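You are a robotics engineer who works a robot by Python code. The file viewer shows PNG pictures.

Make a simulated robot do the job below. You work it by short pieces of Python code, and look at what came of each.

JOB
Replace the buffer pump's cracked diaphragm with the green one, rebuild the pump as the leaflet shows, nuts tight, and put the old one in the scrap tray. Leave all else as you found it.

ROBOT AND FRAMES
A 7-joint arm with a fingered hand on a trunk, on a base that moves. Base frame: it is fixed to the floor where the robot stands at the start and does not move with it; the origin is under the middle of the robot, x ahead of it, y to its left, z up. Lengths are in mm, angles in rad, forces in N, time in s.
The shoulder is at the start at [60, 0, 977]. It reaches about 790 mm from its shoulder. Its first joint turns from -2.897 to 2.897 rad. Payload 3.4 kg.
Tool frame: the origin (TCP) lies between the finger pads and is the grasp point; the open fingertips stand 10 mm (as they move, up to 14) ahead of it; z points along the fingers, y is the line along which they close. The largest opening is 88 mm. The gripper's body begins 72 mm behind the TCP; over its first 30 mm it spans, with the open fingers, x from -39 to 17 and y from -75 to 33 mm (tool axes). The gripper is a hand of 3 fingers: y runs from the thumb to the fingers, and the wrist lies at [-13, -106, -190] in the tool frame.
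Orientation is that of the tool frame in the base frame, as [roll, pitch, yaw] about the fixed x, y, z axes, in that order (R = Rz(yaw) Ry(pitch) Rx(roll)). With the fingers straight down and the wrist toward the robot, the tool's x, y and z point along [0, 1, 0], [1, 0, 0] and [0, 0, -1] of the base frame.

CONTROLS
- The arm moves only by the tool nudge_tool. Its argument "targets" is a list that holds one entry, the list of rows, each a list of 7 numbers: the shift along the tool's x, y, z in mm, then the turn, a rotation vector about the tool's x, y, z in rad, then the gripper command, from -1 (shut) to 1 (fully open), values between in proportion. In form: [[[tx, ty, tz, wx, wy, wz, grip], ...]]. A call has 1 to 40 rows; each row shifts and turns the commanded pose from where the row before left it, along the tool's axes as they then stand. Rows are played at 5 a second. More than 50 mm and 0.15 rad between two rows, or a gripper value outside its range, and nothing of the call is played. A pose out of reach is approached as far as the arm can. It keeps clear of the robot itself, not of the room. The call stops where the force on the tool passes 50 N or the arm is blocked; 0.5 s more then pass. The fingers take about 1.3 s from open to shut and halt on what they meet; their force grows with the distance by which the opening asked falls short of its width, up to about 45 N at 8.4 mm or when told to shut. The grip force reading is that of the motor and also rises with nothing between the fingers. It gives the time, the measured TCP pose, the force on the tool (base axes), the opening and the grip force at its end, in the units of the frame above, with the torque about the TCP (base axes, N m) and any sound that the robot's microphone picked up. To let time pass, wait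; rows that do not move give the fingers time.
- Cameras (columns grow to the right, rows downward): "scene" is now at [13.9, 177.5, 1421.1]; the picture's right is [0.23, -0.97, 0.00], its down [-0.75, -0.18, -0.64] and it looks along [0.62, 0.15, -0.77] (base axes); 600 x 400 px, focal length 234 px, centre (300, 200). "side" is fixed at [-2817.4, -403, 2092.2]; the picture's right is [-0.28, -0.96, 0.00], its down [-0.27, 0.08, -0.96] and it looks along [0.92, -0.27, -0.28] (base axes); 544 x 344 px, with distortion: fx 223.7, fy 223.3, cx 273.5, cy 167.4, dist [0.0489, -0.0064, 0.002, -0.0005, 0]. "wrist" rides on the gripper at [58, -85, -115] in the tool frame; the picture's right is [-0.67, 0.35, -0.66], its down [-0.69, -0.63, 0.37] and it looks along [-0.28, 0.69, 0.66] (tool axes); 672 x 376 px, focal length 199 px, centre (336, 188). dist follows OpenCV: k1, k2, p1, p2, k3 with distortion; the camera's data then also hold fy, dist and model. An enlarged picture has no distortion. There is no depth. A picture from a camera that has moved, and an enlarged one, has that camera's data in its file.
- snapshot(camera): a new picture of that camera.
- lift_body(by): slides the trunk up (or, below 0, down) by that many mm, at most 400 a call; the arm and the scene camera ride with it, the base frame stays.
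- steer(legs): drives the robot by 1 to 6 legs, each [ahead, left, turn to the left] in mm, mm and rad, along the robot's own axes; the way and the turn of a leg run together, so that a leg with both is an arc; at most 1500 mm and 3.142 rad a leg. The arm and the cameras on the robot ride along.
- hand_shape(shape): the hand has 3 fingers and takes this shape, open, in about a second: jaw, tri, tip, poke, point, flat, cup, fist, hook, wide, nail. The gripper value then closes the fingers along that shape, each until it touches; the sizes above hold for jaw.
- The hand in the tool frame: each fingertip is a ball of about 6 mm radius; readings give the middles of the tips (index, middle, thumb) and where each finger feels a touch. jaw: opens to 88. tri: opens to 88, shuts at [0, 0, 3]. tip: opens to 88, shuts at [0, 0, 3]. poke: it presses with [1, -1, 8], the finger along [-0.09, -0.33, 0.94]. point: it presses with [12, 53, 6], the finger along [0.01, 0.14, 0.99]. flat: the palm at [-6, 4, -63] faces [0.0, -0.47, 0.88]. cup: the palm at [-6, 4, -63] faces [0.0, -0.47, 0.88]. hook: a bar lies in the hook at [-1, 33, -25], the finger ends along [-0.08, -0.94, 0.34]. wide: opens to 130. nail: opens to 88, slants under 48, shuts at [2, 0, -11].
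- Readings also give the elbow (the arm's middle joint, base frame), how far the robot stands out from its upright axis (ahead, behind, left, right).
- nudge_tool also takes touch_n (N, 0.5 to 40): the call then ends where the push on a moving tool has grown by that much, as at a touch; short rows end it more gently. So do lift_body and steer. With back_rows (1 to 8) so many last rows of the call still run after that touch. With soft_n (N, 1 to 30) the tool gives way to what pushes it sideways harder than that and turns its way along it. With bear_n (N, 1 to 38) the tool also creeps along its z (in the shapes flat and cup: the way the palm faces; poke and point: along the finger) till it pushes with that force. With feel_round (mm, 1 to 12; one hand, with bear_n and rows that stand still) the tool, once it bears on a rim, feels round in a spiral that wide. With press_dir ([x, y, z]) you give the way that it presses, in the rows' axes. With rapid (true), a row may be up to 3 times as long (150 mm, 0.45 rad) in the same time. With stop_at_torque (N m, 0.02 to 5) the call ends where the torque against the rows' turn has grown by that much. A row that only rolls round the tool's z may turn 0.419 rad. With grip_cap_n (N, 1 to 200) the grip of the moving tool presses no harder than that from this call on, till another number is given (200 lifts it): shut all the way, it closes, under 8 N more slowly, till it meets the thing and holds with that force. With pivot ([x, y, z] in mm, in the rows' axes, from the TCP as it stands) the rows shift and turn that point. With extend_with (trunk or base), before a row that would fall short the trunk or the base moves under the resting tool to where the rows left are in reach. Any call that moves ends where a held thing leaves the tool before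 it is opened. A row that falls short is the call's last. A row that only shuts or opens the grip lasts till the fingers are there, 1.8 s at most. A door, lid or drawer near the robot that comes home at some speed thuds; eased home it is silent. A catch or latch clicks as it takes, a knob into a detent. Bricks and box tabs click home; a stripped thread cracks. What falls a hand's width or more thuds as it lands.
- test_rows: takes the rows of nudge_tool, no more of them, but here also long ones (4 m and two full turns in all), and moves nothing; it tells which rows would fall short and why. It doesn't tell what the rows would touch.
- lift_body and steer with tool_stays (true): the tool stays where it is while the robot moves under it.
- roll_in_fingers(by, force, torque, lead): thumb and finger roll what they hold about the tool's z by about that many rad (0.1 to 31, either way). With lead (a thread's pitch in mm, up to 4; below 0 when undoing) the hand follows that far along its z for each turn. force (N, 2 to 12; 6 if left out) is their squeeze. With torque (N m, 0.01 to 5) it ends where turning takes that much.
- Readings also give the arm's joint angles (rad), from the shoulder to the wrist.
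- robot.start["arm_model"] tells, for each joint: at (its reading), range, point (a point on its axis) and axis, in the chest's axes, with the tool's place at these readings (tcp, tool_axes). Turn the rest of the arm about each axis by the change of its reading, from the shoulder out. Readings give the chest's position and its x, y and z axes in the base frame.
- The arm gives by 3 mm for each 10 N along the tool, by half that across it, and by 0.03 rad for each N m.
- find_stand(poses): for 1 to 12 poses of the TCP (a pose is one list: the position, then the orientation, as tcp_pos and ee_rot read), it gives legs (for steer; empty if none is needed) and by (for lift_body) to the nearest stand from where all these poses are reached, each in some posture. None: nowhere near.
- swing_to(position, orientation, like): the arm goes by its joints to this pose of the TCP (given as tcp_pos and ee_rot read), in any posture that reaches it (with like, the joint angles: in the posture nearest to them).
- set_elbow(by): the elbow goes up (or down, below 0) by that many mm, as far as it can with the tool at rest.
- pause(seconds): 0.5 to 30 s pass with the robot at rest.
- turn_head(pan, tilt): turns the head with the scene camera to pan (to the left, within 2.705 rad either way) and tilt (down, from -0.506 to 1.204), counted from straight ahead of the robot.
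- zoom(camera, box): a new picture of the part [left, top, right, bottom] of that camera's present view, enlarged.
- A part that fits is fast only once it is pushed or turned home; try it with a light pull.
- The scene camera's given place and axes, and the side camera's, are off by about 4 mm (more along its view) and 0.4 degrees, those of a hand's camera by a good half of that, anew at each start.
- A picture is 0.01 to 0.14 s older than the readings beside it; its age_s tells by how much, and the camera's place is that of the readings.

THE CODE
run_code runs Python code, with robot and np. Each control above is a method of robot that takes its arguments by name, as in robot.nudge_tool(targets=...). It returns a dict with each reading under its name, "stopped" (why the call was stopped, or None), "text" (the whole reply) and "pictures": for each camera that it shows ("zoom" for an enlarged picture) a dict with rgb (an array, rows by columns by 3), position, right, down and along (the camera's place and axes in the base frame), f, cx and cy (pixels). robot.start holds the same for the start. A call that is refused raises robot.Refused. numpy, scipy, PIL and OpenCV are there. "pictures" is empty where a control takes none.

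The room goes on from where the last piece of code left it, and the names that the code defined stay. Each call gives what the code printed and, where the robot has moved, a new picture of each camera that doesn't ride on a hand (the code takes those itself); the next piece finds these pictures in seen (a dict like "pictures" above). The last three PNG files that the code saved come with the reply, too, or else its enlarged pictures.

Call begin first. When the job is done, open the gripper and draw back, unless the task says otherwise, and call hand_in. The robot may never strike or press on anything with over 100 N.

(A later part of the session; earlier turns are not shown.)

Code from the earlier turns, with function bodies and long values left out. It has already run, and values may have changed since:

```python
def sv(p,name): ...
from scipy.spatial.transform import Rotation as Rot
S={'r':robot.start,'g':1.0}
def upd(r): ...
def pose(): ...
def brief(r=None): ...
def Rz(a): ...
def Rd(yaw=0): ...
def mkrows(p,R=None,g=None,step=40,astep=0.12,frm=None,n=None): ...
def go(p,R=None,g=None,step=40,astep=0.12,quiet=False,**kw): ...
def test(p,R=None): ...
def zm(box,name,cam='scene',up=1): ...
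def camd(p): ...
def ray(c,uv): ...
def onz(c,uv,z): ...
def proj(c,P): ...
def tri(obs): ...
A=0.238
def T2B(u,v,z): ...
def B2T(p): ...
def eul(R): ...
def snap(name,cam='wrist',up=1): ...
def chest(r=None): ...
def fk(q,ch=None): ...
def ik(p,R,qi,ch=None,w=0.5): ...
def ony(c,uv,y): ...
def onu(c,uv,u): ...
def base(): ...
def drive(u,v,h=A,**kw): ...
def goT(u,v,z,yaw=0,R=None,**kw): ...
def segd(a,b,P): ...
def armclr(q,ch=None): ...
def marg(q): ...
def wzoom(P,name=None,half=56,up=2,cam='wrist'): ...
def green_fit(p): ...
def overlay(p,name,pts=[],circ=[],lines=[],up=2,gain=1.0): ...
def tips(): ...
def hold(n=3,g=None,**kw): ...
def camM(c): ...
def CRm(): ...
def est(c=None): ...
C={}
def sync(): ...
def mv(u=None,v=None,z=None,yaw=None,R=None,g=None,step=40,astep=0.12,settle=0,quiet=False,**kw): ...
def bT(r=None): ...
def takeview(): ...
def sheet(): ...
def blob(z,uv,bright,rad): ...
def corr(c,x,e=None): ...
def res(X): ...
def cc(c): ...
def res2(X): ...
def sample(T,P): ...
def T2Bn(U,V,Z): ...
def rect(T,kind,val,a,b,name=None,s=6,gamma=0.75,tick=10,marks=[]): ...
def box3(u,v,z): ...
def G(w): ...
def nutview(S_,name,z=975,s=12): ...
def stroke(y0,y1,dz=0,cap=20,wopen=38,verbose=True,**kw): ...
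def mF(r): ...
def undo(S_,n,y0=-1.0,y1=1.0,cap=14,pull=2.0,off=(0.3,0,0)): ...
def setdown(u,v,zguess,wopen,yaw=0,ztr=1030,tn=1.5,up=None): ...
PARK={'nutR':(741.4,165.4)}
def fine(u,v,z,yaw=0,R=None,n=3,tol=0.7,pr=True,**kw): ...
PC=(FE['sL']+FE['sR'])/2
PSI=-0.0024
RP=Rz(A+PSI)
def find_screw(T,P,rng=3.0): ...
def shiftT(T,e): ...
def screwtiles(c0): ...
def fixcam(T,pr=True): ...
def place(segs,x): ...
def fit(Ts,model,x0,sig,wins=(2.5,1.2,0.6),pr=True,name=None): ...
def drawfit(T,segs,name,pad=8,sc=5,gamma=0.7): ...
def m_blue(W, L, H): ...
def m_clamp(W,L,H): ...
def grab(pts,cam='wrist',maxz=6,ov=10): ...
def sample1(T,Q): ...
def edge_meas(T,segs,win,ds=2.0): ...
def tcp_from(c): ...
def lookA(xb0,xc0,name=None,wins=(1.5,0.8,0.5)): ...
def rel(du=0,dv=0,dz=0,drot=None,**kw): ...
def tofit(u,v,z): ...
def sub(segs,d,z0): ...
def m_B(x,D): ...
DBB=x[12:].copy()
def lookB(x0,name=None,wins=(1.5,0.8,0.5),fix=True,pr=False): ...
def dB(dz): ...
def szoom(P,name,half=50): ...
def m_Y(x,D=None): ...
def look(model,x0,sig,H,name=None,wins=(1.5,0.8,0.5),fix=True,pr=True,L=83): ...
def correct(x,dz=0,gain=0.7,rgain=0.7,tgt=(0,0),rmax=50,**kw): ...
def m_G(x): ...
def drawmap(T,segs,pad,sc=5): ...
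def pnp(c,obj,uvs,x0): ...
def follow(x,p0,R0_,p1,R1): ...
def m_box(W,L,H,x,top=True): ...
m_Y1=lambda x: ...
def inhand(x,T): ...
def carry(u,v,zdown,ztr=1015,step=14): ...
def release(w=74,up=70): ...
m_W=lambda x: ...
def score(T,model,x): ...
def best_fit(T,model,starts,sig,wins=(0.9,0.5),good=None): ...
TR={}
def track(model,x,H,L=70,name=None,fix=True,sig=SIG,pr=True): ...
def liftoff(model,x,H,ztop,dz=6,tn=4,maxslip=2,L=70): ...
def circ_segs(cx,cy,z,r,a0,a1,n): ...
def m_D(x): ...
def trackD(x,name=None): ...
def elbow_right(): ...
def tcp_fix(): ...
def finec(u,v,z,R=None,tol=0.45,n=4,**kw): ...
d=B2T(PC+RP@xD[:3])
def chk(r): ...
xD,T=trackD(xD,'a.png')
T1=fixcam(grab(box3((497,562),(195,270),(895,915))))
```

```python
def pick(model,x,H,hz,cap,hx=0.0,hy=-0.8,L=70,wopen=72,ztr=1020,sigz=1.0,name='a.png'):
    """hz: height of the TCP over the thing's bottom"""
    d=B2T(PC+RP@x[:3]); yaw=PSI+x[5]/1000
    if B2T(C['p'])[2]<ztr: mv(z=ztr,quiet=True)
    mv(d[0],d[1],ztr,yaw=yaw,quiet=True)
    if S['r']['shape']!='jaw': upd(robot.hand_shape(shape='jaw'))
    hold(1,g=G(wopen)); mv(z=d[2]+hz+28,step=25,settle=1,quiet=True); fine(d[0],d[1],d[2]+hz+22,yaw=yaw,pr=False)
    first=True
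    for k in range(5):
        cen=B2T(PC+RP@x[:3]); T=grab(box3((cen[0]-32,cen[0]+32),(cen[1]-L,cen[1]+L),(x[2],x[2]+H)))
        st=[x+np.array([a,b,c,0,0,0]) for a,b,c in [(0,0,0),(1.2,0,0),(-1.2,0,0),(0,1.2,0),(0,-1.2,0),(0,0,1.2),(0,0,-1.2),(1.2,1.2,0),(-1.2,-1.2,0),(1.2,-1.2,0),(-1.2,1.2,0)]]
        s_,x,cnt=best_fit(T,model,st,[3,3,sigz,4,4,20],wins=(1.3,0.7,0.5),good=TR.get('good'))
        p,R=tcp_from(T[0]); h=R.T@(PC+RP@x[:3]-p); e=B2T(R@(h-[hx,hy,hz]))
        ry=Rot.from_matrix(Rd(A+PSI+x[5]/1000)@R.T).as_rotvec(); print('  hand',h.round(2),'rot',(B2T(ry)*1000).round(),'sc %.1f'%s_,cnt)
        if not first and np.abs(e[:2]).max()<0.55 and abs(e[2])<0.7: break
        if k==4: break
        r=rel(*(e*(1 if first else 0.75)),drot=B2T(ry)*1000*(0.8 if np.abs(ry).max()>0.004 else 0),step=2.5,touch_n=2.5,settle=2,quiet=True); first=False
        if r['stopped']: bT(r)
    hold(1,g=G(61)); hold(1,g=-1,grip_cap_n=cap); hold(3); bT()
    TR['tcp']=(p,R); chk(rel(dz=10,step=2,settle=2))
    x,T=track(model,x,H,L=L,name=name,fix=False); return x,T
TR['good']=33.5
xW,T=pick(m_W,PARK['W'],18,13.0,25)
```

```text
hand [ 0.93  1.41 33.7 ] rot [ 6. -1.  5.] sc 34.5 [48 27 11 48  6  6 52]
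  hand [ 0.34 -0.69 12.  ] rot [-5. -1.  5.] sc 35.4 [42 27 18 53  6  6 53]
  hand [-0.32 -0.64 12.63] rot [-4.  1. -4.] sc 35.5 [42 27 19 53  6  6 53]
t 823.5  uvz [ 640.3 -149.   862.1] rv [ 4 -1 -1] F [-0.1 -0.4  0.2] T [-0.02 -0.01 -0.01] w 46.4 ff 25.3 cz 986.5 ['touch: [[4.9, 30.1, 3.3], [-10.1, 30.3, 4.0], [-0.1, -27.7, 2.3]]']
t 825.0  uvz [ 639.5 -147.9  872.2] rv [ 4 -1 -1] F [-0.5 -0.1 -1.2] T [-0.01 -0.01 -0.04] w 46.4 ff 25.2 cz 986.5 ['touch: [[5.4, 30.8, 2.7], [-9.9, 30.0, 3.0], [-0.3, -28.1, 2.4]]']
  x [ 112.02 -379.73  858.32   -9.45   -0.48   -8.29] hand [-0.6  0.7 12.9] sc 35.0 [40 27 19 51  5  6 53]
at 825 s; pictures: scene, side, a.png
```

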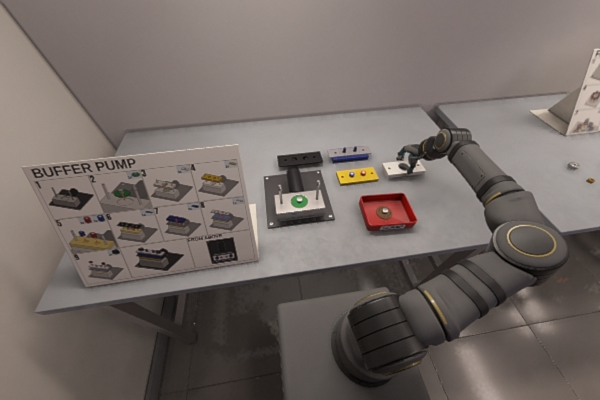

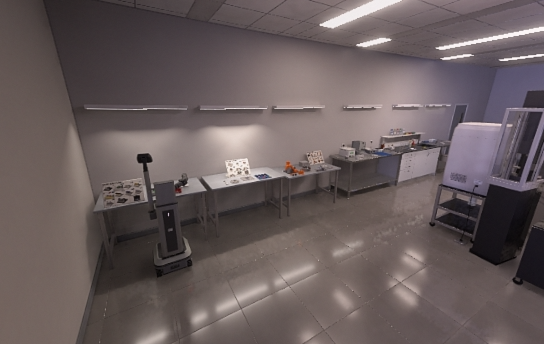

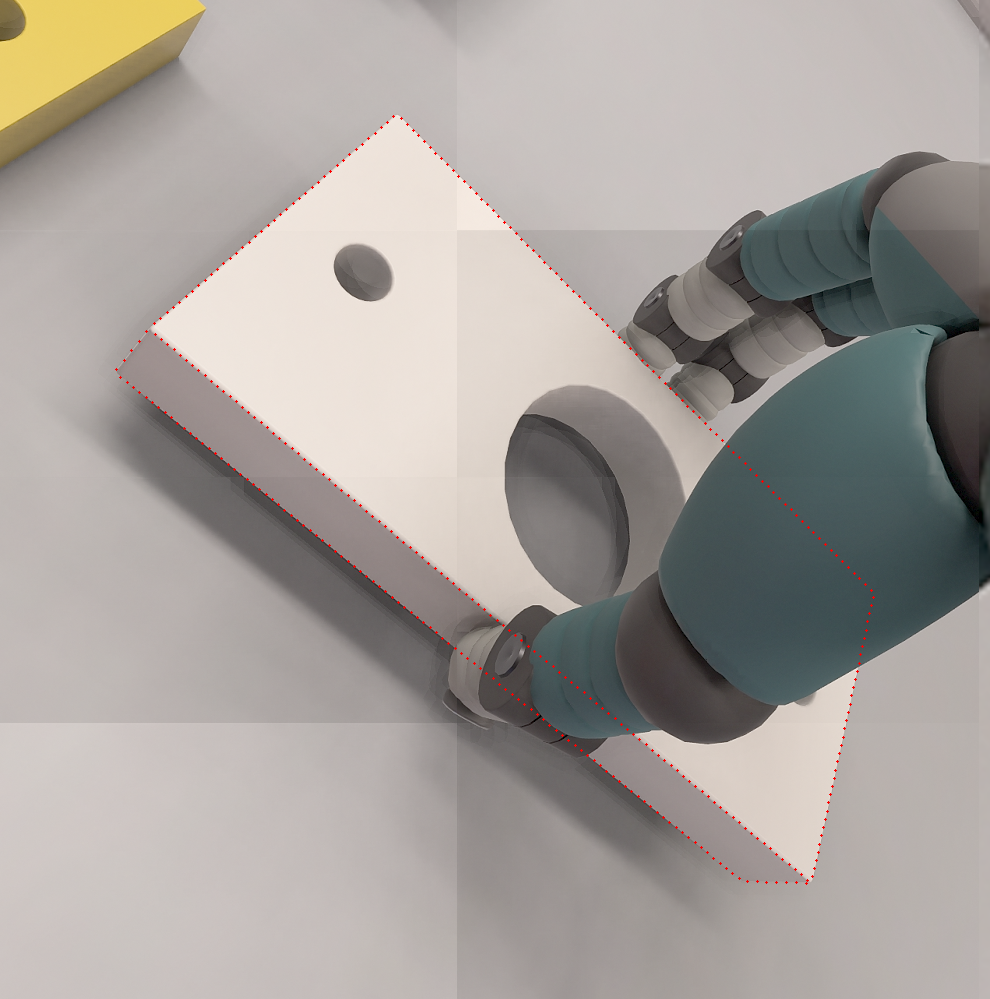

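```python
def to_studs(model,x,H,L=70,zh=992):
    hz=TR['h'][2]
    chk(mv(z=zh+hz+10,step=12,quiet=True))
    R=C['R']; t=B2T(PC+[0,0,zh+10]-R@TR['h']); chk(mv(t[0],t[1],step=15,quiet=True)); chk(rel(dz=-10,step=5,settle=2))
    x,T=track(model,x,H,L=L); return x,T
def align(model,x,H,z,L=70,n=6,tol=0.4,name='a.png',tgt=(0,0)):
    for k in range(n):
        r,_=correct(x,dz=z-x[2],gain=0.8 if k else 1.0,rgain=0.8,tgt=tgt,settle=2,step=2,touch_n=2,quiet=True); chk(r)
        if r['stopped']: bT(r)
        x,T=track(model,x,H,L=L)
        if r['stopped'] or TR['s']<TR['good']-5: break
        if np.hypot(*(x[:2]-tgt))<tol and abs(x[5])<5 and max(abs(x[3]),abs(x[4]))<10 and abs(x[2]-z)<1.2: break
    drawfit(T,model(x),name,pad=25,gamma=0.6); return x,T
xW,T=to_studs(m_W,xW,18)
xW,T=align(m_W,xW,18,984,n=1)
xW,T=align(m_W,xW,18,977.5)
```

```text
t 834.9  uvz [ 528.6  232.7 1005.5] rv [ 3 -5 -1] F [ 0.1 -0.2 -2. ] T [ 0.02 -0.01 -0.03] w 46.3 ff 24.9 cz 985.7 ['touch: [[5.2, 30.2, 2.7], [-9.1, 28.6, 3.0], [0.9, -28.3, 2.7]]']
  x [  1.46   2.32 991.8   -3.72  -4.35 -21.29] hand [ 0.6  0.6 12.9] sc 34.8 [40 27 19 52  4  6 53]
  x [ -0.47  -1.73 983.45  -9.56  -4.48  14.05] hand [ 0.   0.6 12.9] sc 34.8 [40 27 19 53  4  6 52]
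  x [  0.67   0.3  976.53  -1.23   0.74   5.71] hand [ 0.   0.6 12.9] sc 34.5 [39 27 19 53  3  6 52]
  x [  0.31   0.8  977.93  -1.25   0.66  -2.96] hand [ 0.   0.6 12.9] sc 35.1 [40 27 18 54  5  6 54]
  x [ -0.33   0.29 977.29  -1.55  -0.    -3.17] hand [ 0.   0.6 12.9] sc 34.4 [39 27 18 53  3  6 53]
  x [ -0.33   0.29 977.3   -1.58   0.11  -3.1 ] hand [ 0.   0.6 12.9] sc 34.4 [40 27 19 53  2  6 54]
  x [  0.48   0.11 977.9   -0.71   0.63  -3.02] hand [ 0.   0.6 12.9] sc 34.9 [39 27 18 53  5  6 53]
  x [ -0.02  -0.55 977.31   1.69   1.89  -5.07] hand [ 0.1  0.6 12.9] sc 34.5 [39 27 18 51  3  6 56]
at 842 s; pictures: scene, side, a.png
```

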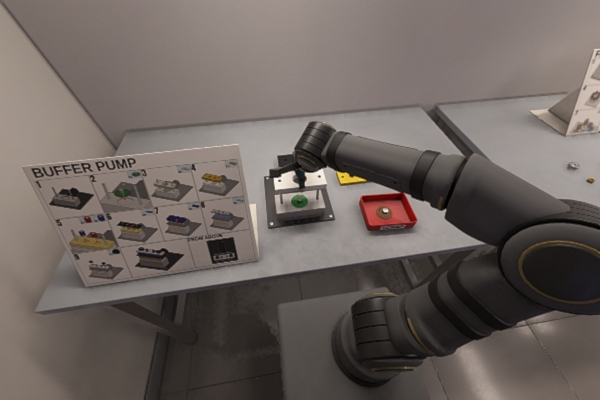

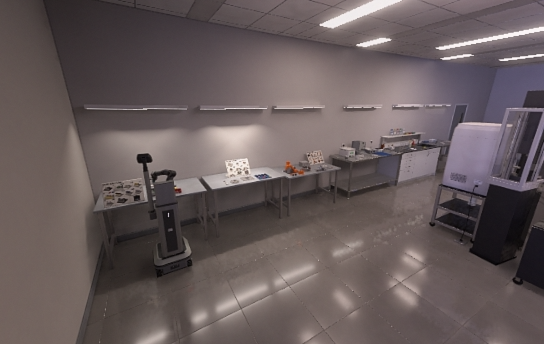

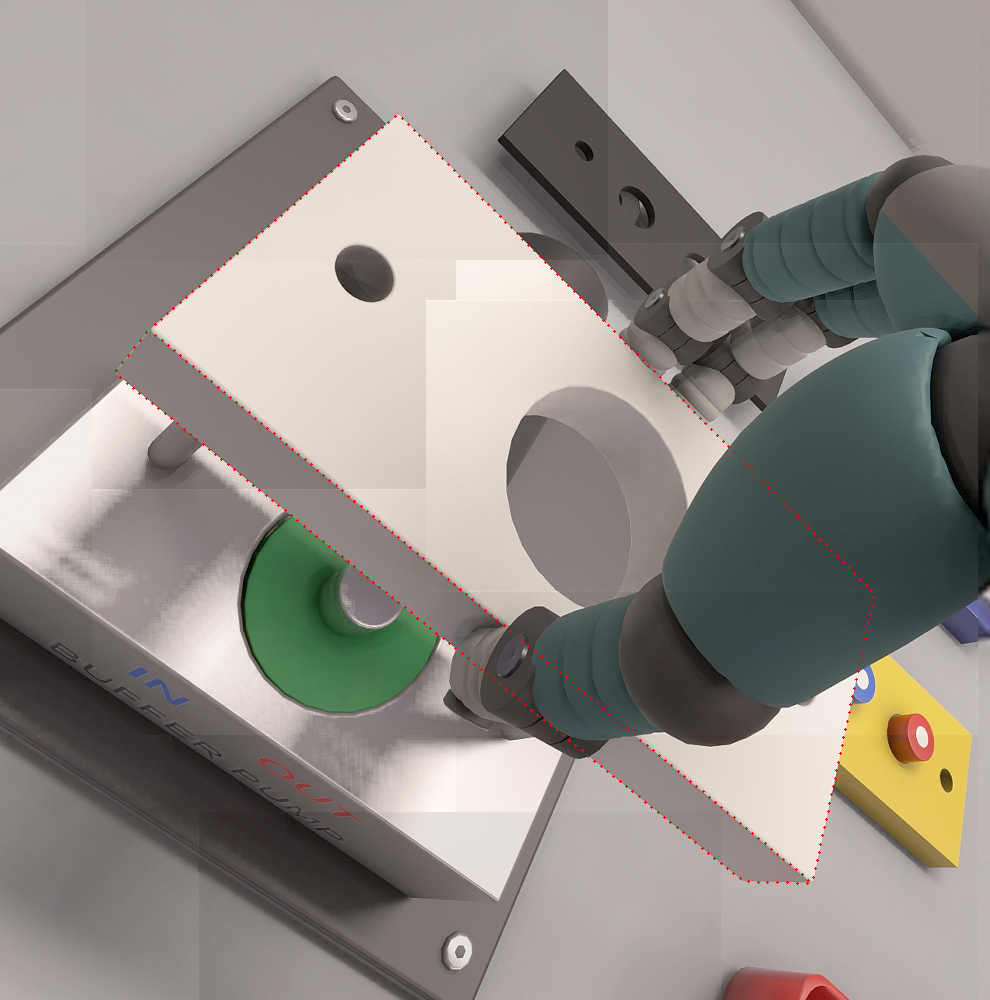

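```python
def lower(model,x,H,zend,L=70,tn=3,dz=7,name='a.png',zs=966):
    k=0
    while x[2]>zend+0.8:
        big=max(abs(x[3]),abs(x[4]))>45
        d=0 if big else -min(2.0 if x[2]>zs+5 else (4 if x[2]>zs else dz),x[2]-zend)
        r,_=correct(x,d,gain=0.6,rgain=0.5,step=1.0 if x[2]>zs else 1.5,touch_n=tn,settle=2); chk(r)
        x,T=track(model,x,H,L=L); k+=1
        if r['stopped'] or max(abs(x[3]),abs(x[4]))>70 or k>25 or TR['s']<TR['good']-6: print('HALT'); break
    drawfit(T,model(x),name,pad=25,gamma=0.6); return x,T
xW,T=lower(m_W,xW,18,904)
```

```text
t 843.3  uvz [527.  231.3 987.5] rv [ 9  2 -3] F [-0.1 -0.1 -1.6] T [-0.02  0.01 -0.01] w 45.9 ff 25.4 cz 985.7 ['touch: [[5.3, 30.3, 3.2], [-9.3, 30.3, 3.0], [-0.1, -27.1, 2.9]]']
  x [ -0.2   -0.44 975.13  -0.12   1.38  -5.38] hand [ 0.1  0.6 12.9] sc 34.1 [39 27 19 51  2  6 53]
t 844.5  uvz [527.6 231.7 986.4] rv [6 3 6] F [ 0.1 -1.  -1.3] T [ 0.02 -0.01  0.01] w 45.9 ff 25.8 cz 985.7 ['touch: [[5.7, 29.6, 3.1], [-9.7, 30.3, 3.2], [0.1, -27.8, 2.9]]']
  x [  0.06   0.84 973.94 -11.78   1.09   4.11] hand [-0.1  0.5 12.8] sc 34.0 [40 27 19 49  2  6 53]
t 845.7  uvz [526.3 231.6 985.5] rv [8 3 6] F [-0.3  0.3 -1.9] T [0.04 0.01 0.02] w 45.9 ff 25.2 cz 985.7 ['touch: [[5.1, 30.1, 3.3], [-9.2, 29.1, 3.2], [-0.3, -28.2, 2.7]]']
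  x [ -0.22   0.05 971.54  -0.61   0.4    3.07] hand [ 0.1  0.6 12.9] sc 34.3 [38 27 19 50  3  6 53]
t 846.9  uvz [527.1 231.4 984.3] rv [8 3 6] F [ 0.1 -0.3 -1.3] T [-0.   -0.01  0.02] w 45.9 ff 24.7 cz 985.7 ['touch: [[5.3, 30.4, 3.1], [-8.1, 29.9, 3.2], [0.2, -27.6, 3.1]]']
  x [ -0.31  -0.28 970.26  -0.1    1.18   2.89] hand [ 0.1  0.6 12.9] sc 34.5 [38 27 19 51  4  6 52]
t 848.5  uvz [529.3 229.8 979.8] rv [8 3 6] F [-0.2  1.4 -0.9] T [0.04 0.02 0.  ] w 45.9 ff 25.4 cz 985.7 ['touch: [[6.1, 30.3, 2.8], [-8.7, 28.8, 3.3], [1.4, -28.0, 2.8]]']
  x [  0.64  -0.7  966.35   8.55   1.33  -1.97] hand [ 0.5  0.5 12.8] sc 34.3 [40 27 19 49  3  6 52]
t 850.1  uvz [526.8 230.7 975.1] rv [6 3 6] F [ 0.1  0.2 -1.2] T [0.02 0.03 0.02] w 45.9 ff 24.8 cz 985.7 ['touch: [[5.7, 30.2, 2.8], [-8.4, 28.9, 2.7], [0.5, -28.0, 2.8]]']
  x [ -0.74  -0.15 961.2   -1.44   0.67  -1.55] hand [ 0.3  0.6 12.9] sc 35.2 [40 27 19 50  6  6 54]
t 851.7  uvz [526.7 231.1 967. ] rv [8 3 6] F [-0.2  0.3 -1.4] T [ 0.01 -0.    0.  ] w 45.9 ff 24.6 cz 985.7 ['touch: [[6.2, 30.2, 3.0], [-8.7, 29.4, 2.6], [1.1, -28.1, 3.0]]']
  x [ -0.62  -0.1  954.4    0.13   0.73  -1.85] hand [ 0.3  0.5 12.9] sc 35.1 [40 27 19 50  6  6 52]
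t 853.3  uvz [527.5 233.2 960.8] rv [8 3 6] F [ 0.1  0.1 -1.7] T [-0.02 -0.03 -0.02] w 45.7 ff 24.9 cz 985.7 ['touch: [[4.3, 29.2, 2.5], [-8.5, 29.2, 3.5], [0.1, -27.6, 1.9]]']
  x [  0.34  -0.64 947.73  -5.24   7.92  -3.12] hand [-0.8  0.4 12.6] sc 34.5 [40 27 17 48  5  6 53]
t 854.9  uvz [528.  230.6 953.7] rv [6 3 6] F [ 0.1  1.3 -1.3] T [-0.   -0.01 -0.04] w 45.4 ff 25.4 cz 985.7 ['touch: [[3.6, 29.7, 3.3], [-9.3, 29.8, 2.8], [0.3, -27.8, 2.3]]']
  x [  0.01  -0.56 940.61   8.4    9.19  -4.09] hand [-0.6  0.4 12.6] sc 34.5 [40 27 18 48  5  6 51]
t 856.7  uvz [528.1 233.8 945.6] rv [ 6 -8  6] F [-1.3 -0.1 -1.4] T [ 0.   -0.03  0.01] w 45.4 ff 25.3 cz 985.6 ['touch: [[4.1, 28.9, 2.6], [-8.7, 28.7, 3.0], [-0.6, -28.9, 2.0]]']
  x [  0.54   0.73 933.07  -9.83   0.5   -0.86] hand [-1.   0.1 12.6] sc 33.8 [38 27 18 46  3  6 52]
t 858.3  uvz [527.7 232.6 940. ] rv [ 6 -8  4] F [-0.5 -0.4 -1.2] T [ 0.02 -0.03 -0.02] w 45.3 ff 25.6 cz 987.1 ['touch: [[4.8, 29.1, 2.9], [-9.4, 29.9, 2.7], [-1.6, -28.8, 2.6]]']
  x [ -0.12   0.21 926.69 -12.18   0.62  13.79] hand [-0.8  0.  12.7] sc 34.5 [36 27 16 52  6  6 52]
t 860.3  uvz [528.4 233.1 931.3] rv [16 -2 -4] F [ 0.2 -0.2 -1.3] T [0.02 0.01 0.  ] w 45.3 ff 24.9 cz 987.1 ['touch: [[5.3, 29.1, 3.0], [-10.4, 29.2, 3.5], [-1.4, -28.9, 1.9]]']
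  x [ -0.48   0.58 919.06  -2.63   9.1    3.23] hand [-1.   0.  12.6] sc 34.5 [38 27 17 51  5  6 52]
t 861.9  uvz [527.3 231.9 925.1] rv [ 14 -10  -5] F [-0.5 -0.1 -1.4] T [-0.01  0.02  0.06] w 45.3 ff 25.1 cz 987.1 ['touch: [[5.0, 29.0, 3.0], [-9.7, 29.3, 3.2], [-0.5, -29.9, 2.2]]']
  x [ -0.14   0.01 911.71   0.19  -0.33 -10.07] hand [-0.6  0.1 12.7] sc 34.3 [39 20 18 54  6  6 51]
t 863.5  uvz [528.5 231.8 918.3] rv [ 15 -12   4] F [ 0.2  0.3 -1.3] T [ 0.01 -0.    0.  ] w 45.3 ff 25.1 cz 987.1 ['touch: [[5.3, 28.8, 3.5], [-9.6, 29.2, 3.5], [-0.4, -29.1, 2.3]]']
  x [  0.12  -0.83 905.3   -0.42  -1.64  -2.64] hand [-0.6  0.  12.7] sc 34.4 [36 25 17 53  6  6 51]
t 864.3  uvz [527.8 231.9 916.8] rv [ 15 -12   4] F [-0.2  0.  -1.7] T [0.02 0.03 0.  ] w 45.3 ff 25.3 cz 987.1 ['touch: [[5.2, 29.0, 3.4], [-9.9, 28.9, 2.7], [-0.5, -28.9, 2.6]]']
  x [ -0.31  -0.29 903.67   0.07  -1.79  -2.83] hand [-0.6  0.1 12.7] sc 34.7 [36 26 18 52  6  6 52]
at 864 s; pictures: scene, side, a.png
```

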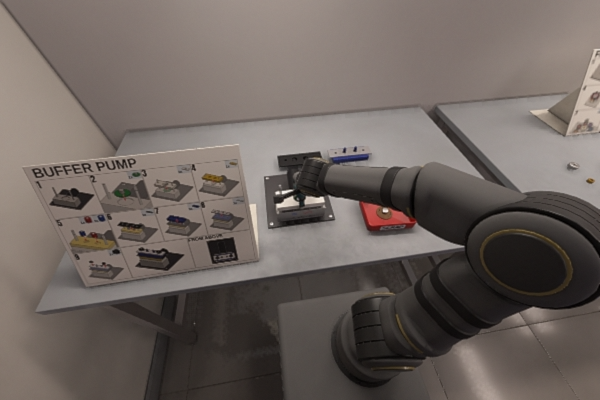

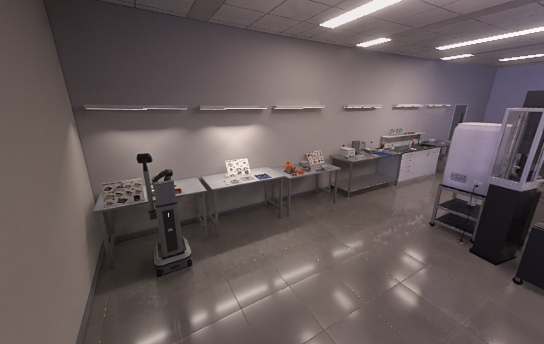

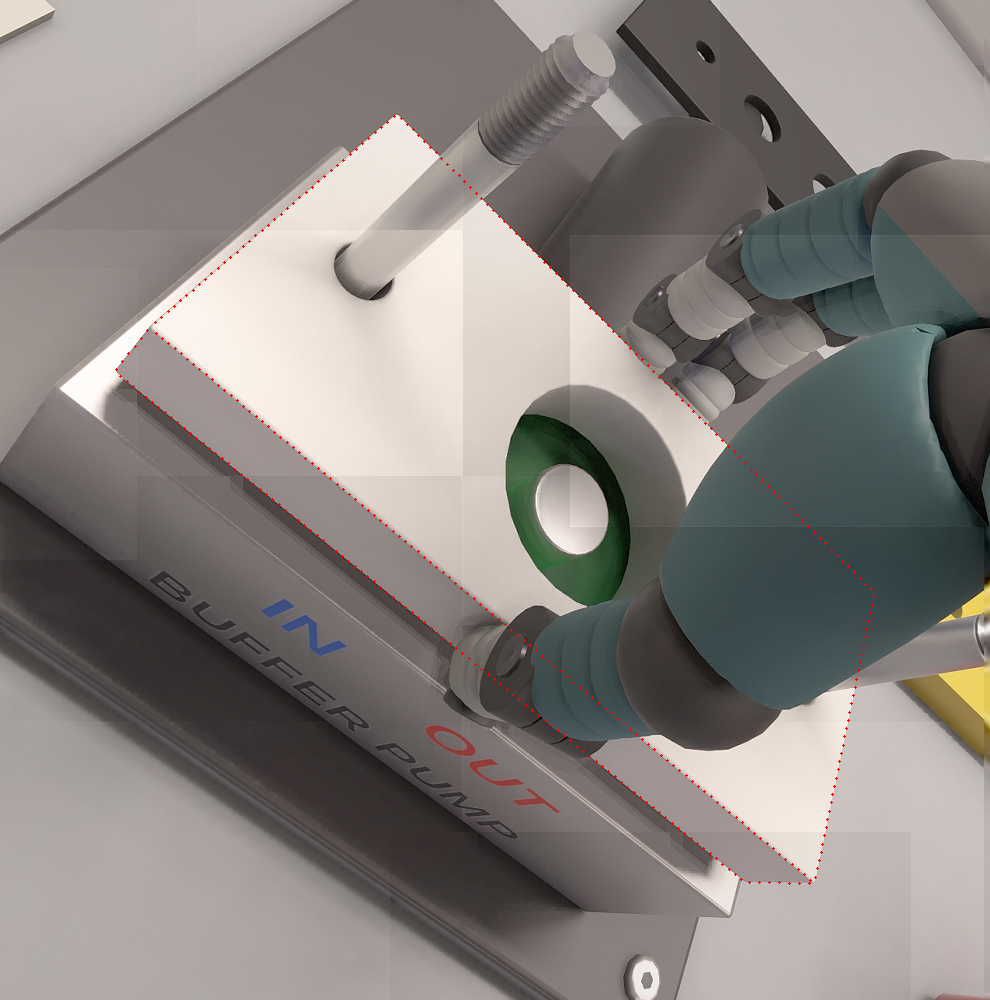

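```python
r=rel(0.2,0.2,-4.5,step=0.8,touch_n=1.5); xW,T=track(m_W,xW,18)
hold(2,g=-1,grip_cap_n=4); hold(1,g=G(58)); rel(dz=2,quiet=True); hold(1,g=G(70)); hold(1); mv(z=950,step=8,settle=2,quiet=True)
xW,T=look(m_W,np.array([0,0,899.4,0,0,0]),[2,2,2,10,10,20],18,'b.png',wins=(1.0,0.6,0.5),L=70)
sync(); TR['good']=33.3
xY,T=pick(m_Y1,PARK['Y'],24,10.6,22)
```

```text
t 866.0 stopped in row 6: the force on the tool changed by as much as was aske uvz [527.2 231.  915.1] rv [ 15 -12   4] F [-1.7  1.6 -1.2] T [ 0.    0.   -0.02] w 45.3 ff 25.5 cz 987.1 ['touch: [[4.8, 29.4, 3.9], [-9.8, 29.2, 3.5], [-0.6, -29.5, 1.4]]']
  x [ -0.52  -0.36 901.32  -0.    -2.88  -1.84] hand [-0.5 -0.  12.7] sc 34.4 [35 25 17 54  6  6 51]
  x [ -0.61  -0.33 899.47  -1.82  -0.22  -0.14] tcp [529.03 231.86 949.24] inl [47, 27, 14, 56, 6, 6, 50]
  hand [ 0.09  0.55 31.43] rot [ 1. -3.  3.] sc 34.7 [47 27 16 50  5  5 51]
  hand [ 0.94  0.14 11.18] rot [ 3. -2.  2.] sc 35.0 [42 27 19 52  5  5 53]
  hand [ 0.41 -0.54 10.43] rot [ 0. -5.  3.] sc 35.3 [42 27 19 56  5  5 53]
t 885.4  uvz [638.7  15.7 859.7] rv [-1  2  1] F [0.5 0.2 1. ] T [-0.01 -0.07  0.01] w 50.8 ff 21.7 cz 987.1 ['touch: [[4.7, 29.2, 3.6], [-10.2, 28.7, 4.0], [0.4, -29.2, 3.3]]']
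t 886.9  uvz [639.1  16.1 870.3] rv [-1  4  1] F [-0.5 -0.  -1.4] T [-0.02  0.   -0.03] w 50.8 ff 22.3 cz 987.0 ['touch: [[5.1, 27.9, 2.9], [-8.5, 29.0, 2.7], [-1.3, -29.2, 2.8]]']
  x [ 109.04 -215.66  858.76   -0.93    1.84   20.28] hand [-0.2 -0.4 10.7] sc 34.8 [39 27 19 53  5  5 53]
at 887 s; pictures: scene, side, b.png, a.png
```

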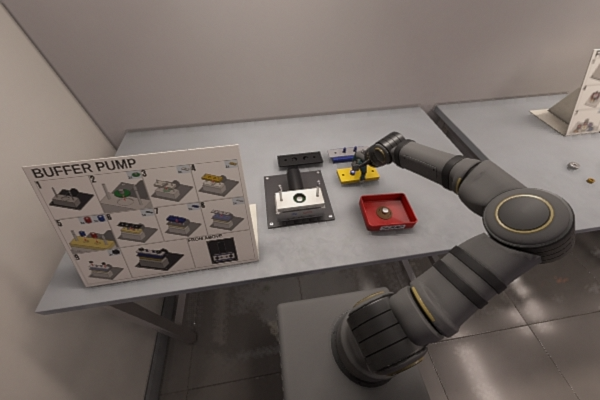

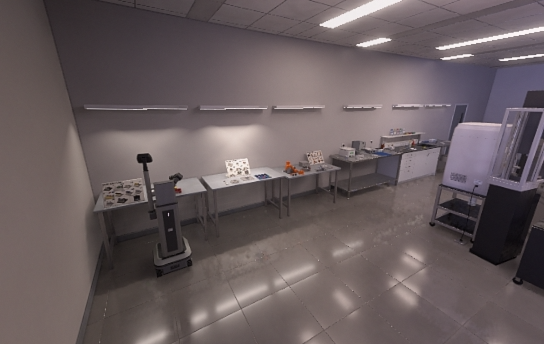

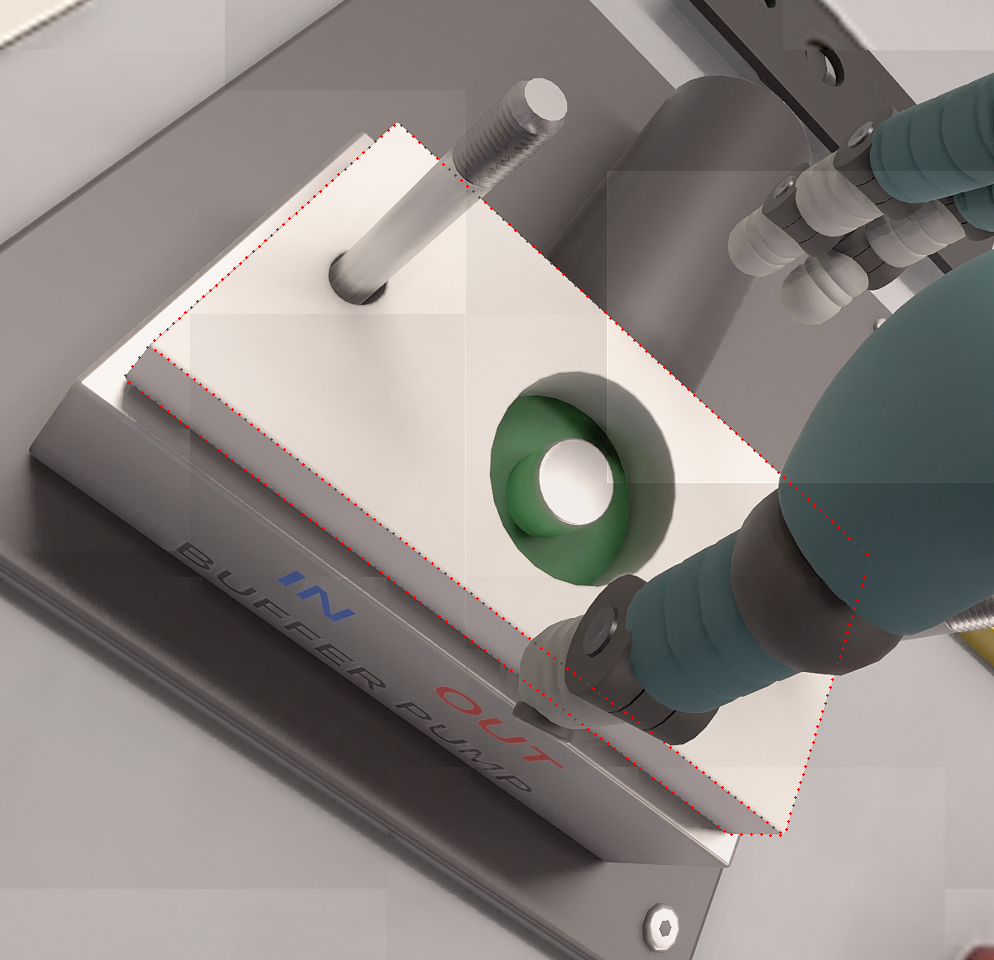

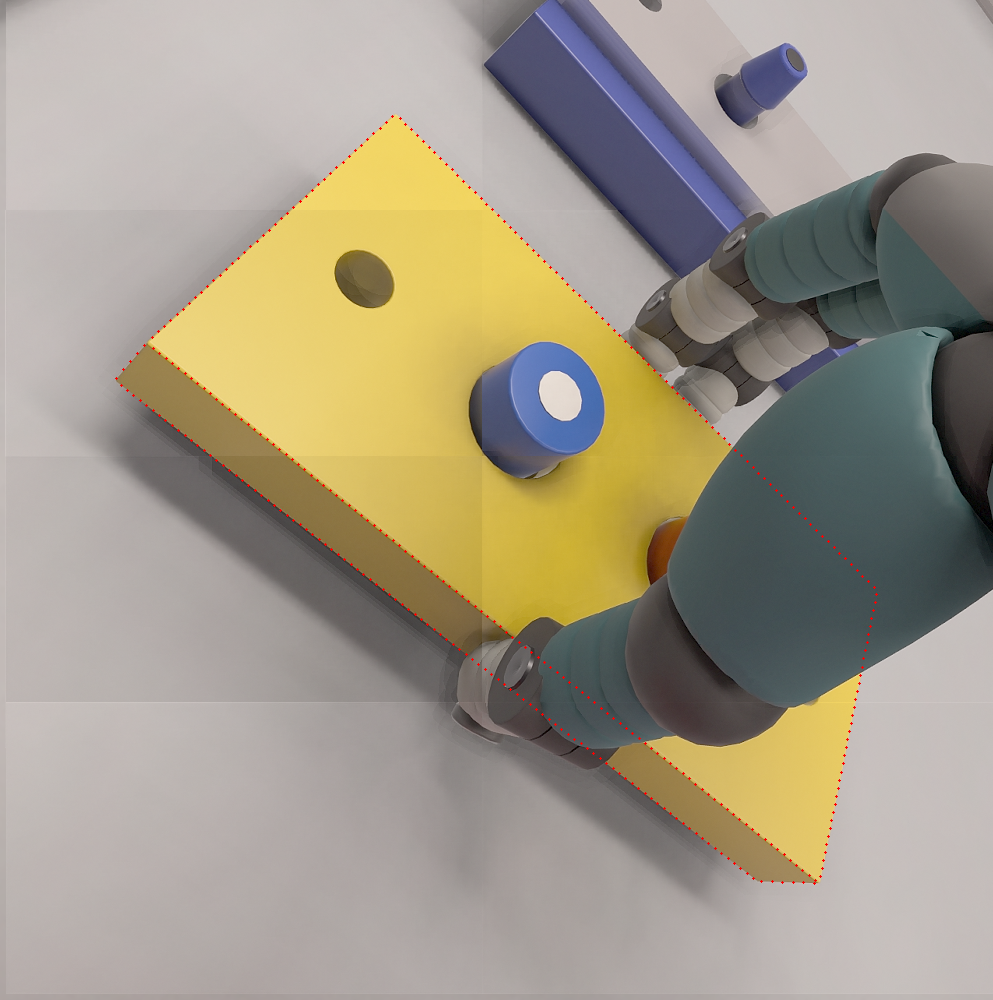

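```python
xY,T=to_studs(m_Y1,xY,24)
xY,T=align(m_Y1,xY,24,984,n=1)
xY,T=align(m_Y1,xY,24,977.3,tol=0.55)
if np.hypot(*xY[:2])<0.9 and abs(xY[5])<8 and TR['s']>32:
    xY,T=lower(m_Y1,xY,24,917.5)
```

```text
t 895.0  uvz [ 529.8  231.3 1001.1] rv [-2  3  1] F [ 0.3  0.1 -1.4] T [ 0.02 -0.03  0.  ] w 47.5 ff 21.7 cz 987.0 ['touch: [[5.1, 28.2, 3.0], [-10.5, 27.5, 2.2], [0.0, -30.7, 1.4]]']
  x [  0.38  -0.42 990.51   3.64   5.49  -3.07] hand [ 0.1 -0.5 10.4] sc 34.7 [40 27 18 51  5  5 53]
  x [ -0.05  -0.32 983.56   2.48  -2.17  22.79] hand [-0.4 -0.6 10.4] sc 34.5 [41 27 17 52  5  5 51]
  x [ -0.1    1.22 977.89   7.45  -5.48 -11.86] hand [ 0.4 -0.6 10.5] sc 34.6 [39 27 18 53  5  5 52]
  x [ -0.55  -0.14 976.49   7.83  -6.   -11.7 ] hand [ 0.4 -0.6 10.5] sc 34.7 [38 27 18 53  5  5 54]
  x [ -0.21   0.04 977.9   -0.19   3.85  -2.81] hand [ 0.4 -0.6 10.5] sc 34.7 [38 27 18 54  5  5 53]
t 900.7  uvz [529.1 231.6 987.6] rv [-12   3   3] F [-0.   0.1 -1.3] T [-0.03  0.02  0.  ] w 47.2 ff 22.1 cz 987.0 ['touch: [[5.1, 27.7, 3.4], [-9.1, 27.9, 3.5], [-0.9, -29.9, 2.5]]']
  x [  0.27   0.15 976.47 -15.62   3.28  15.69] hand [ 0.2 -0.7 10.4] sc 34.4 [38 27 17 51  5  5 53]
t 902.0  uvz [529.3 229.7 985. ] rv [-4  4  1] F [ 0.7  0.1 -1.6] T [ 0.02  0.01 -0.05] w 47.2 ff 22.3 cz 987.0 ['touch: [[5.6, 27.8, 3.2], [-8.7, 28.8, 3.7], [-0.6, -29.4, 1.9]]']
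  x [ -0.18  -0.65 973.51   3.16  -0.08  11.07] hand [ 0.3 -0.6 10.4] sc 34.8 [38 27 19 52  5  5 54]
t 903.2  uvz [528.7 231.1 982.4] rv [-5  3 -8] F [ 0.6 -0.1 -1.4] T [-0.03 -0.02 -0.01] w 47.2 ff 22.2 cz 987.0 ['touch: [[4.9, 27.9, 3.5], [-9.4, 27.0, 2.9], [0.2, -30.0, 1.9]]']
  x [ -0.47   0.42 971.05  -8.8   -1.48  -3.72] hand [ 0.5 -0.7 10.3] sc 34.0 [34 27 18 51  5  5 51]
t 904.4  uvz [529.2 230.2 979.1] rv [-5  3 -8] F [-0.1  0.1 -0.8] T [-0.03  0.01  0.  ] w 47.2 ff 21.4 cz 987.0 ['touch: [[5.2, 28.0, 2.3], [-8.4, 27.8, 2.5], [0.5, -29.9, 2.7]]']
  x [  0.27  -0.9  968.63  -3.41  -0.18  -3.97] hand [ 0.6 -0.7 10.4] sc 34.2 [38 27 18 49  5  5 51]
t 906.0  uvz [528.6 230.7 976.1] rv [-5  3 -8] F [ 0.1 -0.3 -1.5] T [-0.03  0.02  0.03] w 47.2 ff 22.2 cz 987.0 ['touch: [[5.1, 27.9, 2.9], [-9.1, 27.9, 2.9], [-0.5, -29.8, 2.1]]']
  x [ -0.3    0.38 964.72 -10.16  -1.83  -4.76] hand [ 0.5 -0.7 10.4] sc 34.6 [38 27 18 52  5  5 53]
t 907.6  uvz [528.4 231.5 969.4] rv [ 5  8 -8] F [ 0.3 -0.2 -1.4] T [ 0.01 -0.01  0.03] w 47.2 ff 22.2 cz 987.0 ['touch: [[4.3, 28.5, 3.9], [-9.1, 27.7, 3.1], [-0.4, -29.9, 2.2]]']
  x [ -0.66  -0.06 958.06 -10.63   5.49  -1.7 ] hand [ 0.5 -0.6 10.4] sc 34.4 [38 27 18 51  5  5 51]
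t 909.4  uvz [529.2 230.6 961.4] rv [ 7  2 -7] F [-0.7  0.1 -1.3] T [-0.01  0.02  0.08] w 47.0 ff 21.9 cz 987.0 ['touch: [[5.2, 28.0, 3.8], [-10.4, 28.2, 2.7], [-0.6, -30.0, 2.5]]']
  x [  0.4   -0.28 950.68   6.79  -2.54  -9.54] hand [ 0.5 -0.9 10.3] sc 34.9 [41 27 19 52  5  5 52]
t 911.2  uvz [530.1 230.7 954.7] rv [ 9  2 -2] F [-1.3 -0.3 -0.8] T [-0.02  0.03  0.04] w 47.0 ff 22.4 cz 987.0 ['touch: [[4.9, 27.9, 2.7], [-10.0, 28.2, 2.6], [-0.6, -30.0, 2.2]]']
  x [  0.35   0.54 944.46  32.25  -3.97 -10.67] hand [ 0.6 -0.9 10.2] sc 34.8 [42 27 17 53  5  5 52]
t 912.8  uvz [529.3 231.2 947.5] rv [-11   3   4] F [-0.9  0.1 -1.2] T [ 0.02 -0.    0.02] w 47.6 ff 21.9 cz 987.0 ['touch: [[5.4, 28.2, 2.8], [-9.8, 28.0, 2.6], [0.3, -30.6, 2.4]]']
  x [  0.63  -0.34 937.17 -31.78  -2.31   4.2 ] hand [-0.2 -1.  10.3] sc 34.7 [42 27 18 50  5  5 52]
t 914.4  uvz [529.5 231.2 941.4] rv [ 8 -2  7] F [-0.  -0.4 -1.6] T [ 0.    0.   -0.01] w 47.6 ff 22.3 cz 987.0 ['touch: [[4.8, 28.1, 2.7], [-10.0, 28.0, 2.9], [0.0, -30.3, 2.1]]']
  x [  0.07  -0.18 930.02 -14.14  -5.49   5.09] hand [-0.2 -1.  10.3] sc 34.8 [38 27 18 53  5  5 55]
t 916.1  uvz [529.5 230.6 933. ] rv [15  5 -1] F [ 0.  -0.4 -1.2] T [0.02 0.01 0.01] w 47.6 ff 22.3 cz 987.0 ['touch: [[5.2, 28.0, 2.9], [-9.6, 28.0, 2.9], [-0.5, -29.0, 2.2]]']
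  x [  0.16  -0.8  922.43  -6.11   1.78  -3.26] hand [-0.1 -1.  10.3] sc 33.4 [38 17 18 51  5  5 52]
t 917.6  uvz [528.9 232.1 930.2] rv [14  4  0] F [-0.1  0.3 -1.5] T [0.04 0.   0.02] w 47.6 ff 21.8 cz 987.0 ['touch: [[4.9, 27.1, 2.6], [-10.9, 28.1, 3.2], [-0.9, -30.0, 2.5]]']
  x [ -0.63  -0.14 918.47  -7.45   0.58  -1.35] hand [-0.1 -1.  10.3] sc 33.7 [40 17 18 52  5  5 53]
t 918.4  uvz [529.  231.8 928.8] rv [14  4  0] F [-0.5 -0.  -1.4] T [ 0.02 -0.01 -0.01] w 47.6 ff 22.1 cz 987.0 ['touch: [[5.1, 27.6, 3.3], [-8.7, 27.3, 2.9], [-0.6, -29.3, 2.4]]']
  x [  0.12  -0.25 917.49  -4.91   1.73  13.67] hand [-0.2 -1.  10.3] sc 34.3 [38 26 17 51  5  5 54]
at 918 s; pictures: scene, side, a.png
```

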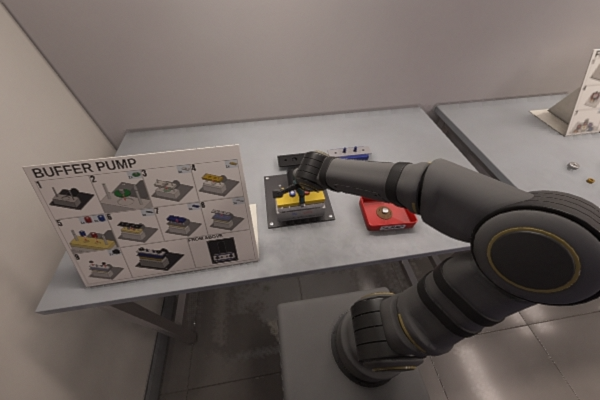

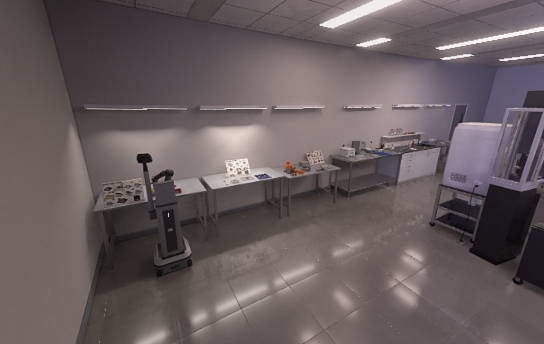

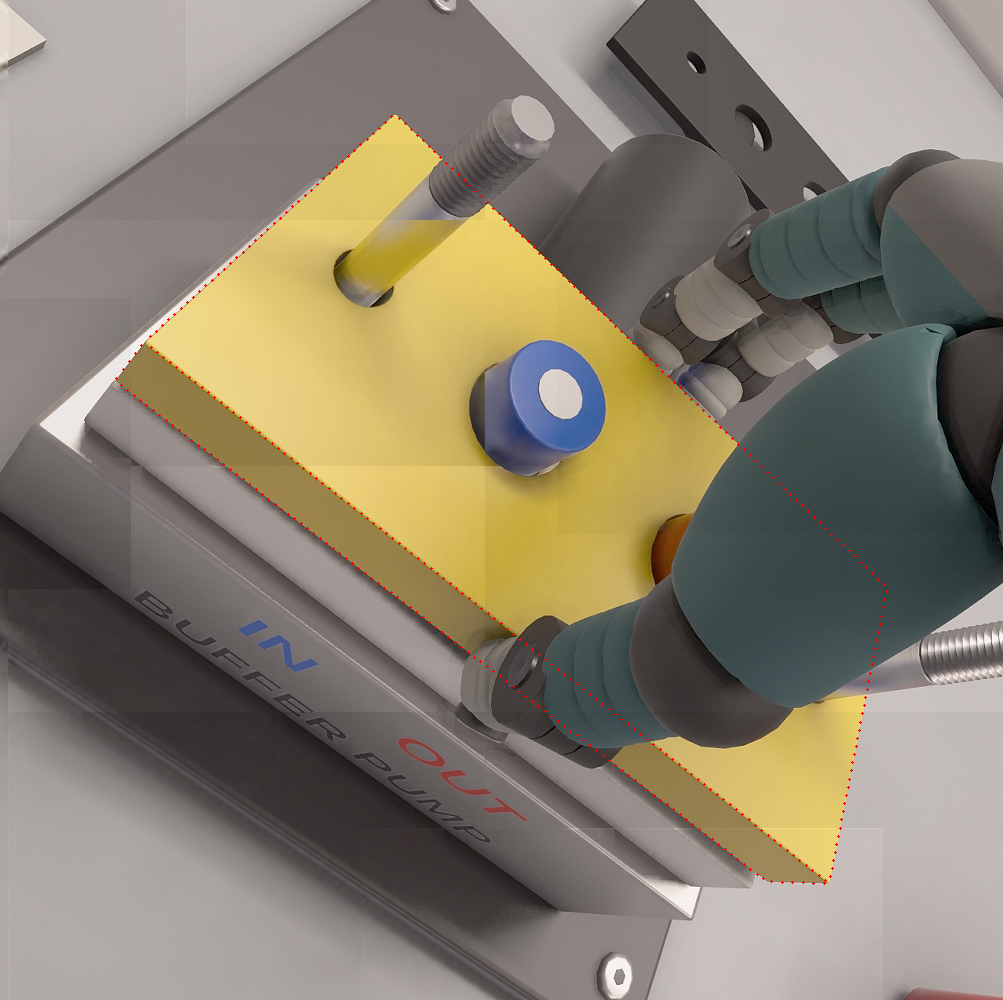

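```python
xY,T=align(m_Y1,xY,24,916.3,tol=0.35,n=4)
r=rel(dz=-1.5,step=0.7,settle=2,quiet=True); xY,T=track(m_Y1,xY,24)
hold(2,g=-1,grip_cap_n=4); hold(1,g=G(58)); hold(1,g=G(72)); hold(1); mv(z=1000,step=10,quiet=True); mv(548,212,1010,yaw=0,settle=2,quiet=True)
xY,T=look(m_Y1,np.array([0,0,915.1,0,0,0]),[2,2,2,10,10,20],28,wins=(1.2,0.6,0.5),L=70)
def m_V(x): return place(circ_segs(0,0,0,x[6],-100,100,12),x)
for sgn in (1,-1):
    xv=fit([T,],m_V,[0,20*sgn,939.2,0,0,0,8.75],[2,2,0.01,.01,.01,.01,.5],wins=(1.5,0.7),pr=False); print(xv)
rect(T,'top',939.2,(190,275),(505,555),'a.png',s=12,marks=[(529.12,251.6,8.75),(529.02,211.6,8.75)])
```

```text
x [  0.39  -0.21 916.36   5.64  -0.67   8.3 ] hand [-0.3 -1.  10.3] sc 34.3 [37 27 17 51  5  5 53]
  x [ -0.03   0.57 915.67   6.69  -1.96  -4.2 ] hand [-0.1 -1.  10.4] sc 34.6 [40 27 17 52  5  5 53]
  x [ -0.12   0.55 916.25   5.17  -0.58 -10.84] hand [ 0.4 -1.  10.4] sc 34.5 [39 27 18 51  5  5 52]
  x [ -0.31   0.38 916.57   6.25  -2.02  -8.55] hand [ 0.6 -0.9 10.4] sc 34.8 [39 27 18 52  5  5 55]
  x [  0.07   0.77 915.07  -0.43  -0.69 -14.58] hand [ 0.6 -1.  10.4] sc 34.8 [39 27 19 52  5  5 53]
  x [ -0.16   0.15 915.06   0.37   0.37 -12.87] tcp [ 548.71  211.48 1008.32] inl [60, 27, 17, 64, 5, 5, 64]
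[  0.29  20.29 939.2    0.     0.     0.     8.92]
[ -0.69 -19.57 939.2    0.     0.     0.     8.8 ]
at 929 s; pictures: scene, side, a.png
```

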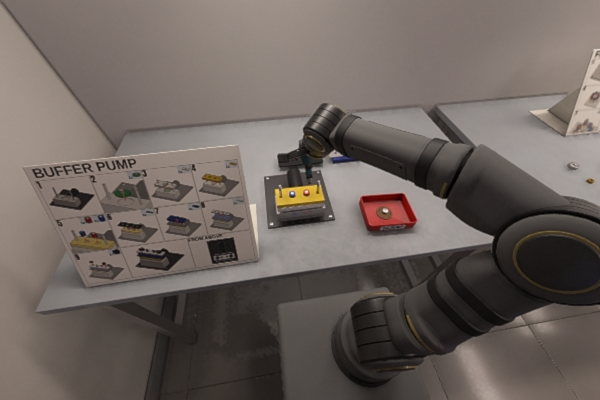

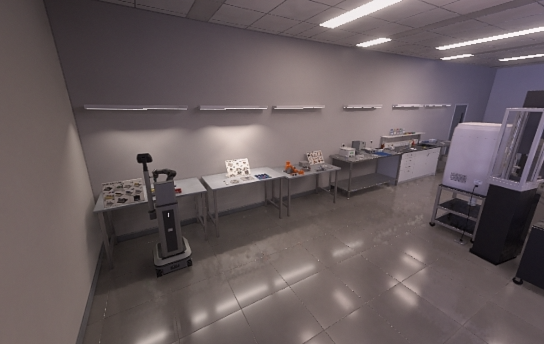

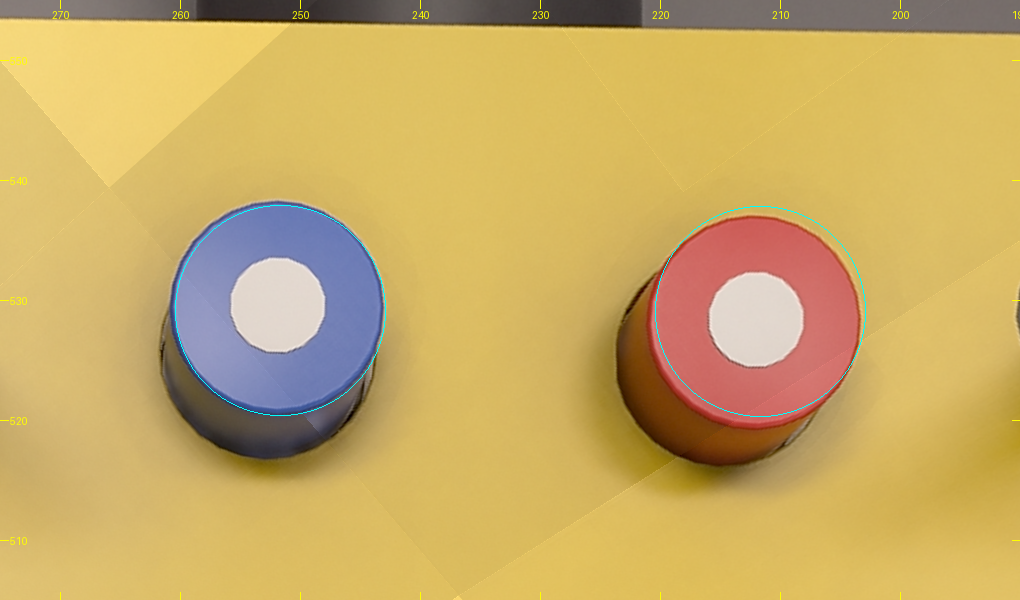

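```python
def m_G(x):
    W,L,Hw,Hy,Wg,Lg,Hg=DBB; w,l=Wg/2,Lg/2
    return place([((w,l-1,Hg),(w,-l+1,Hg)),((-w+1,l,Hg),(w-1,l,Hg)),((-w+1,-l,Hg),(w-1,-l,Hg)),((-w,l-1,0),(-w,-l+1,0)),((-w,l-1,Hg),(-w,-l+1,Hg))],x)
sync(); mv(742,197,1010,quiet=True); fine(742,197,892)
T=grab(box3((708,778),(113,281),(860,870)))
st=[np.array([214+a,-34+b,863+c,0,0,4]) for a in (-1,0.5,2) for b in (-1,0.5) for c in (-1,0.5)]
s_,xG,cnt=best_fit(T,m_G,st,[3,3,2,4,4,20],wins=(1.0,0.6,0.5)); print(s_,xG,cnt); drawfit(T,m_G(xG),'a.png',pad=20,gamma=0.6)
```

```text
fine [742.77 198.41 892.26] rv [-0.  1. -2.]
33.489062822560236 [215.54 -33.49 864.84  -1.06   1.07   3.05] [55 27 22 66 65]
at 934 s; pictures: scene, side, a.png
```

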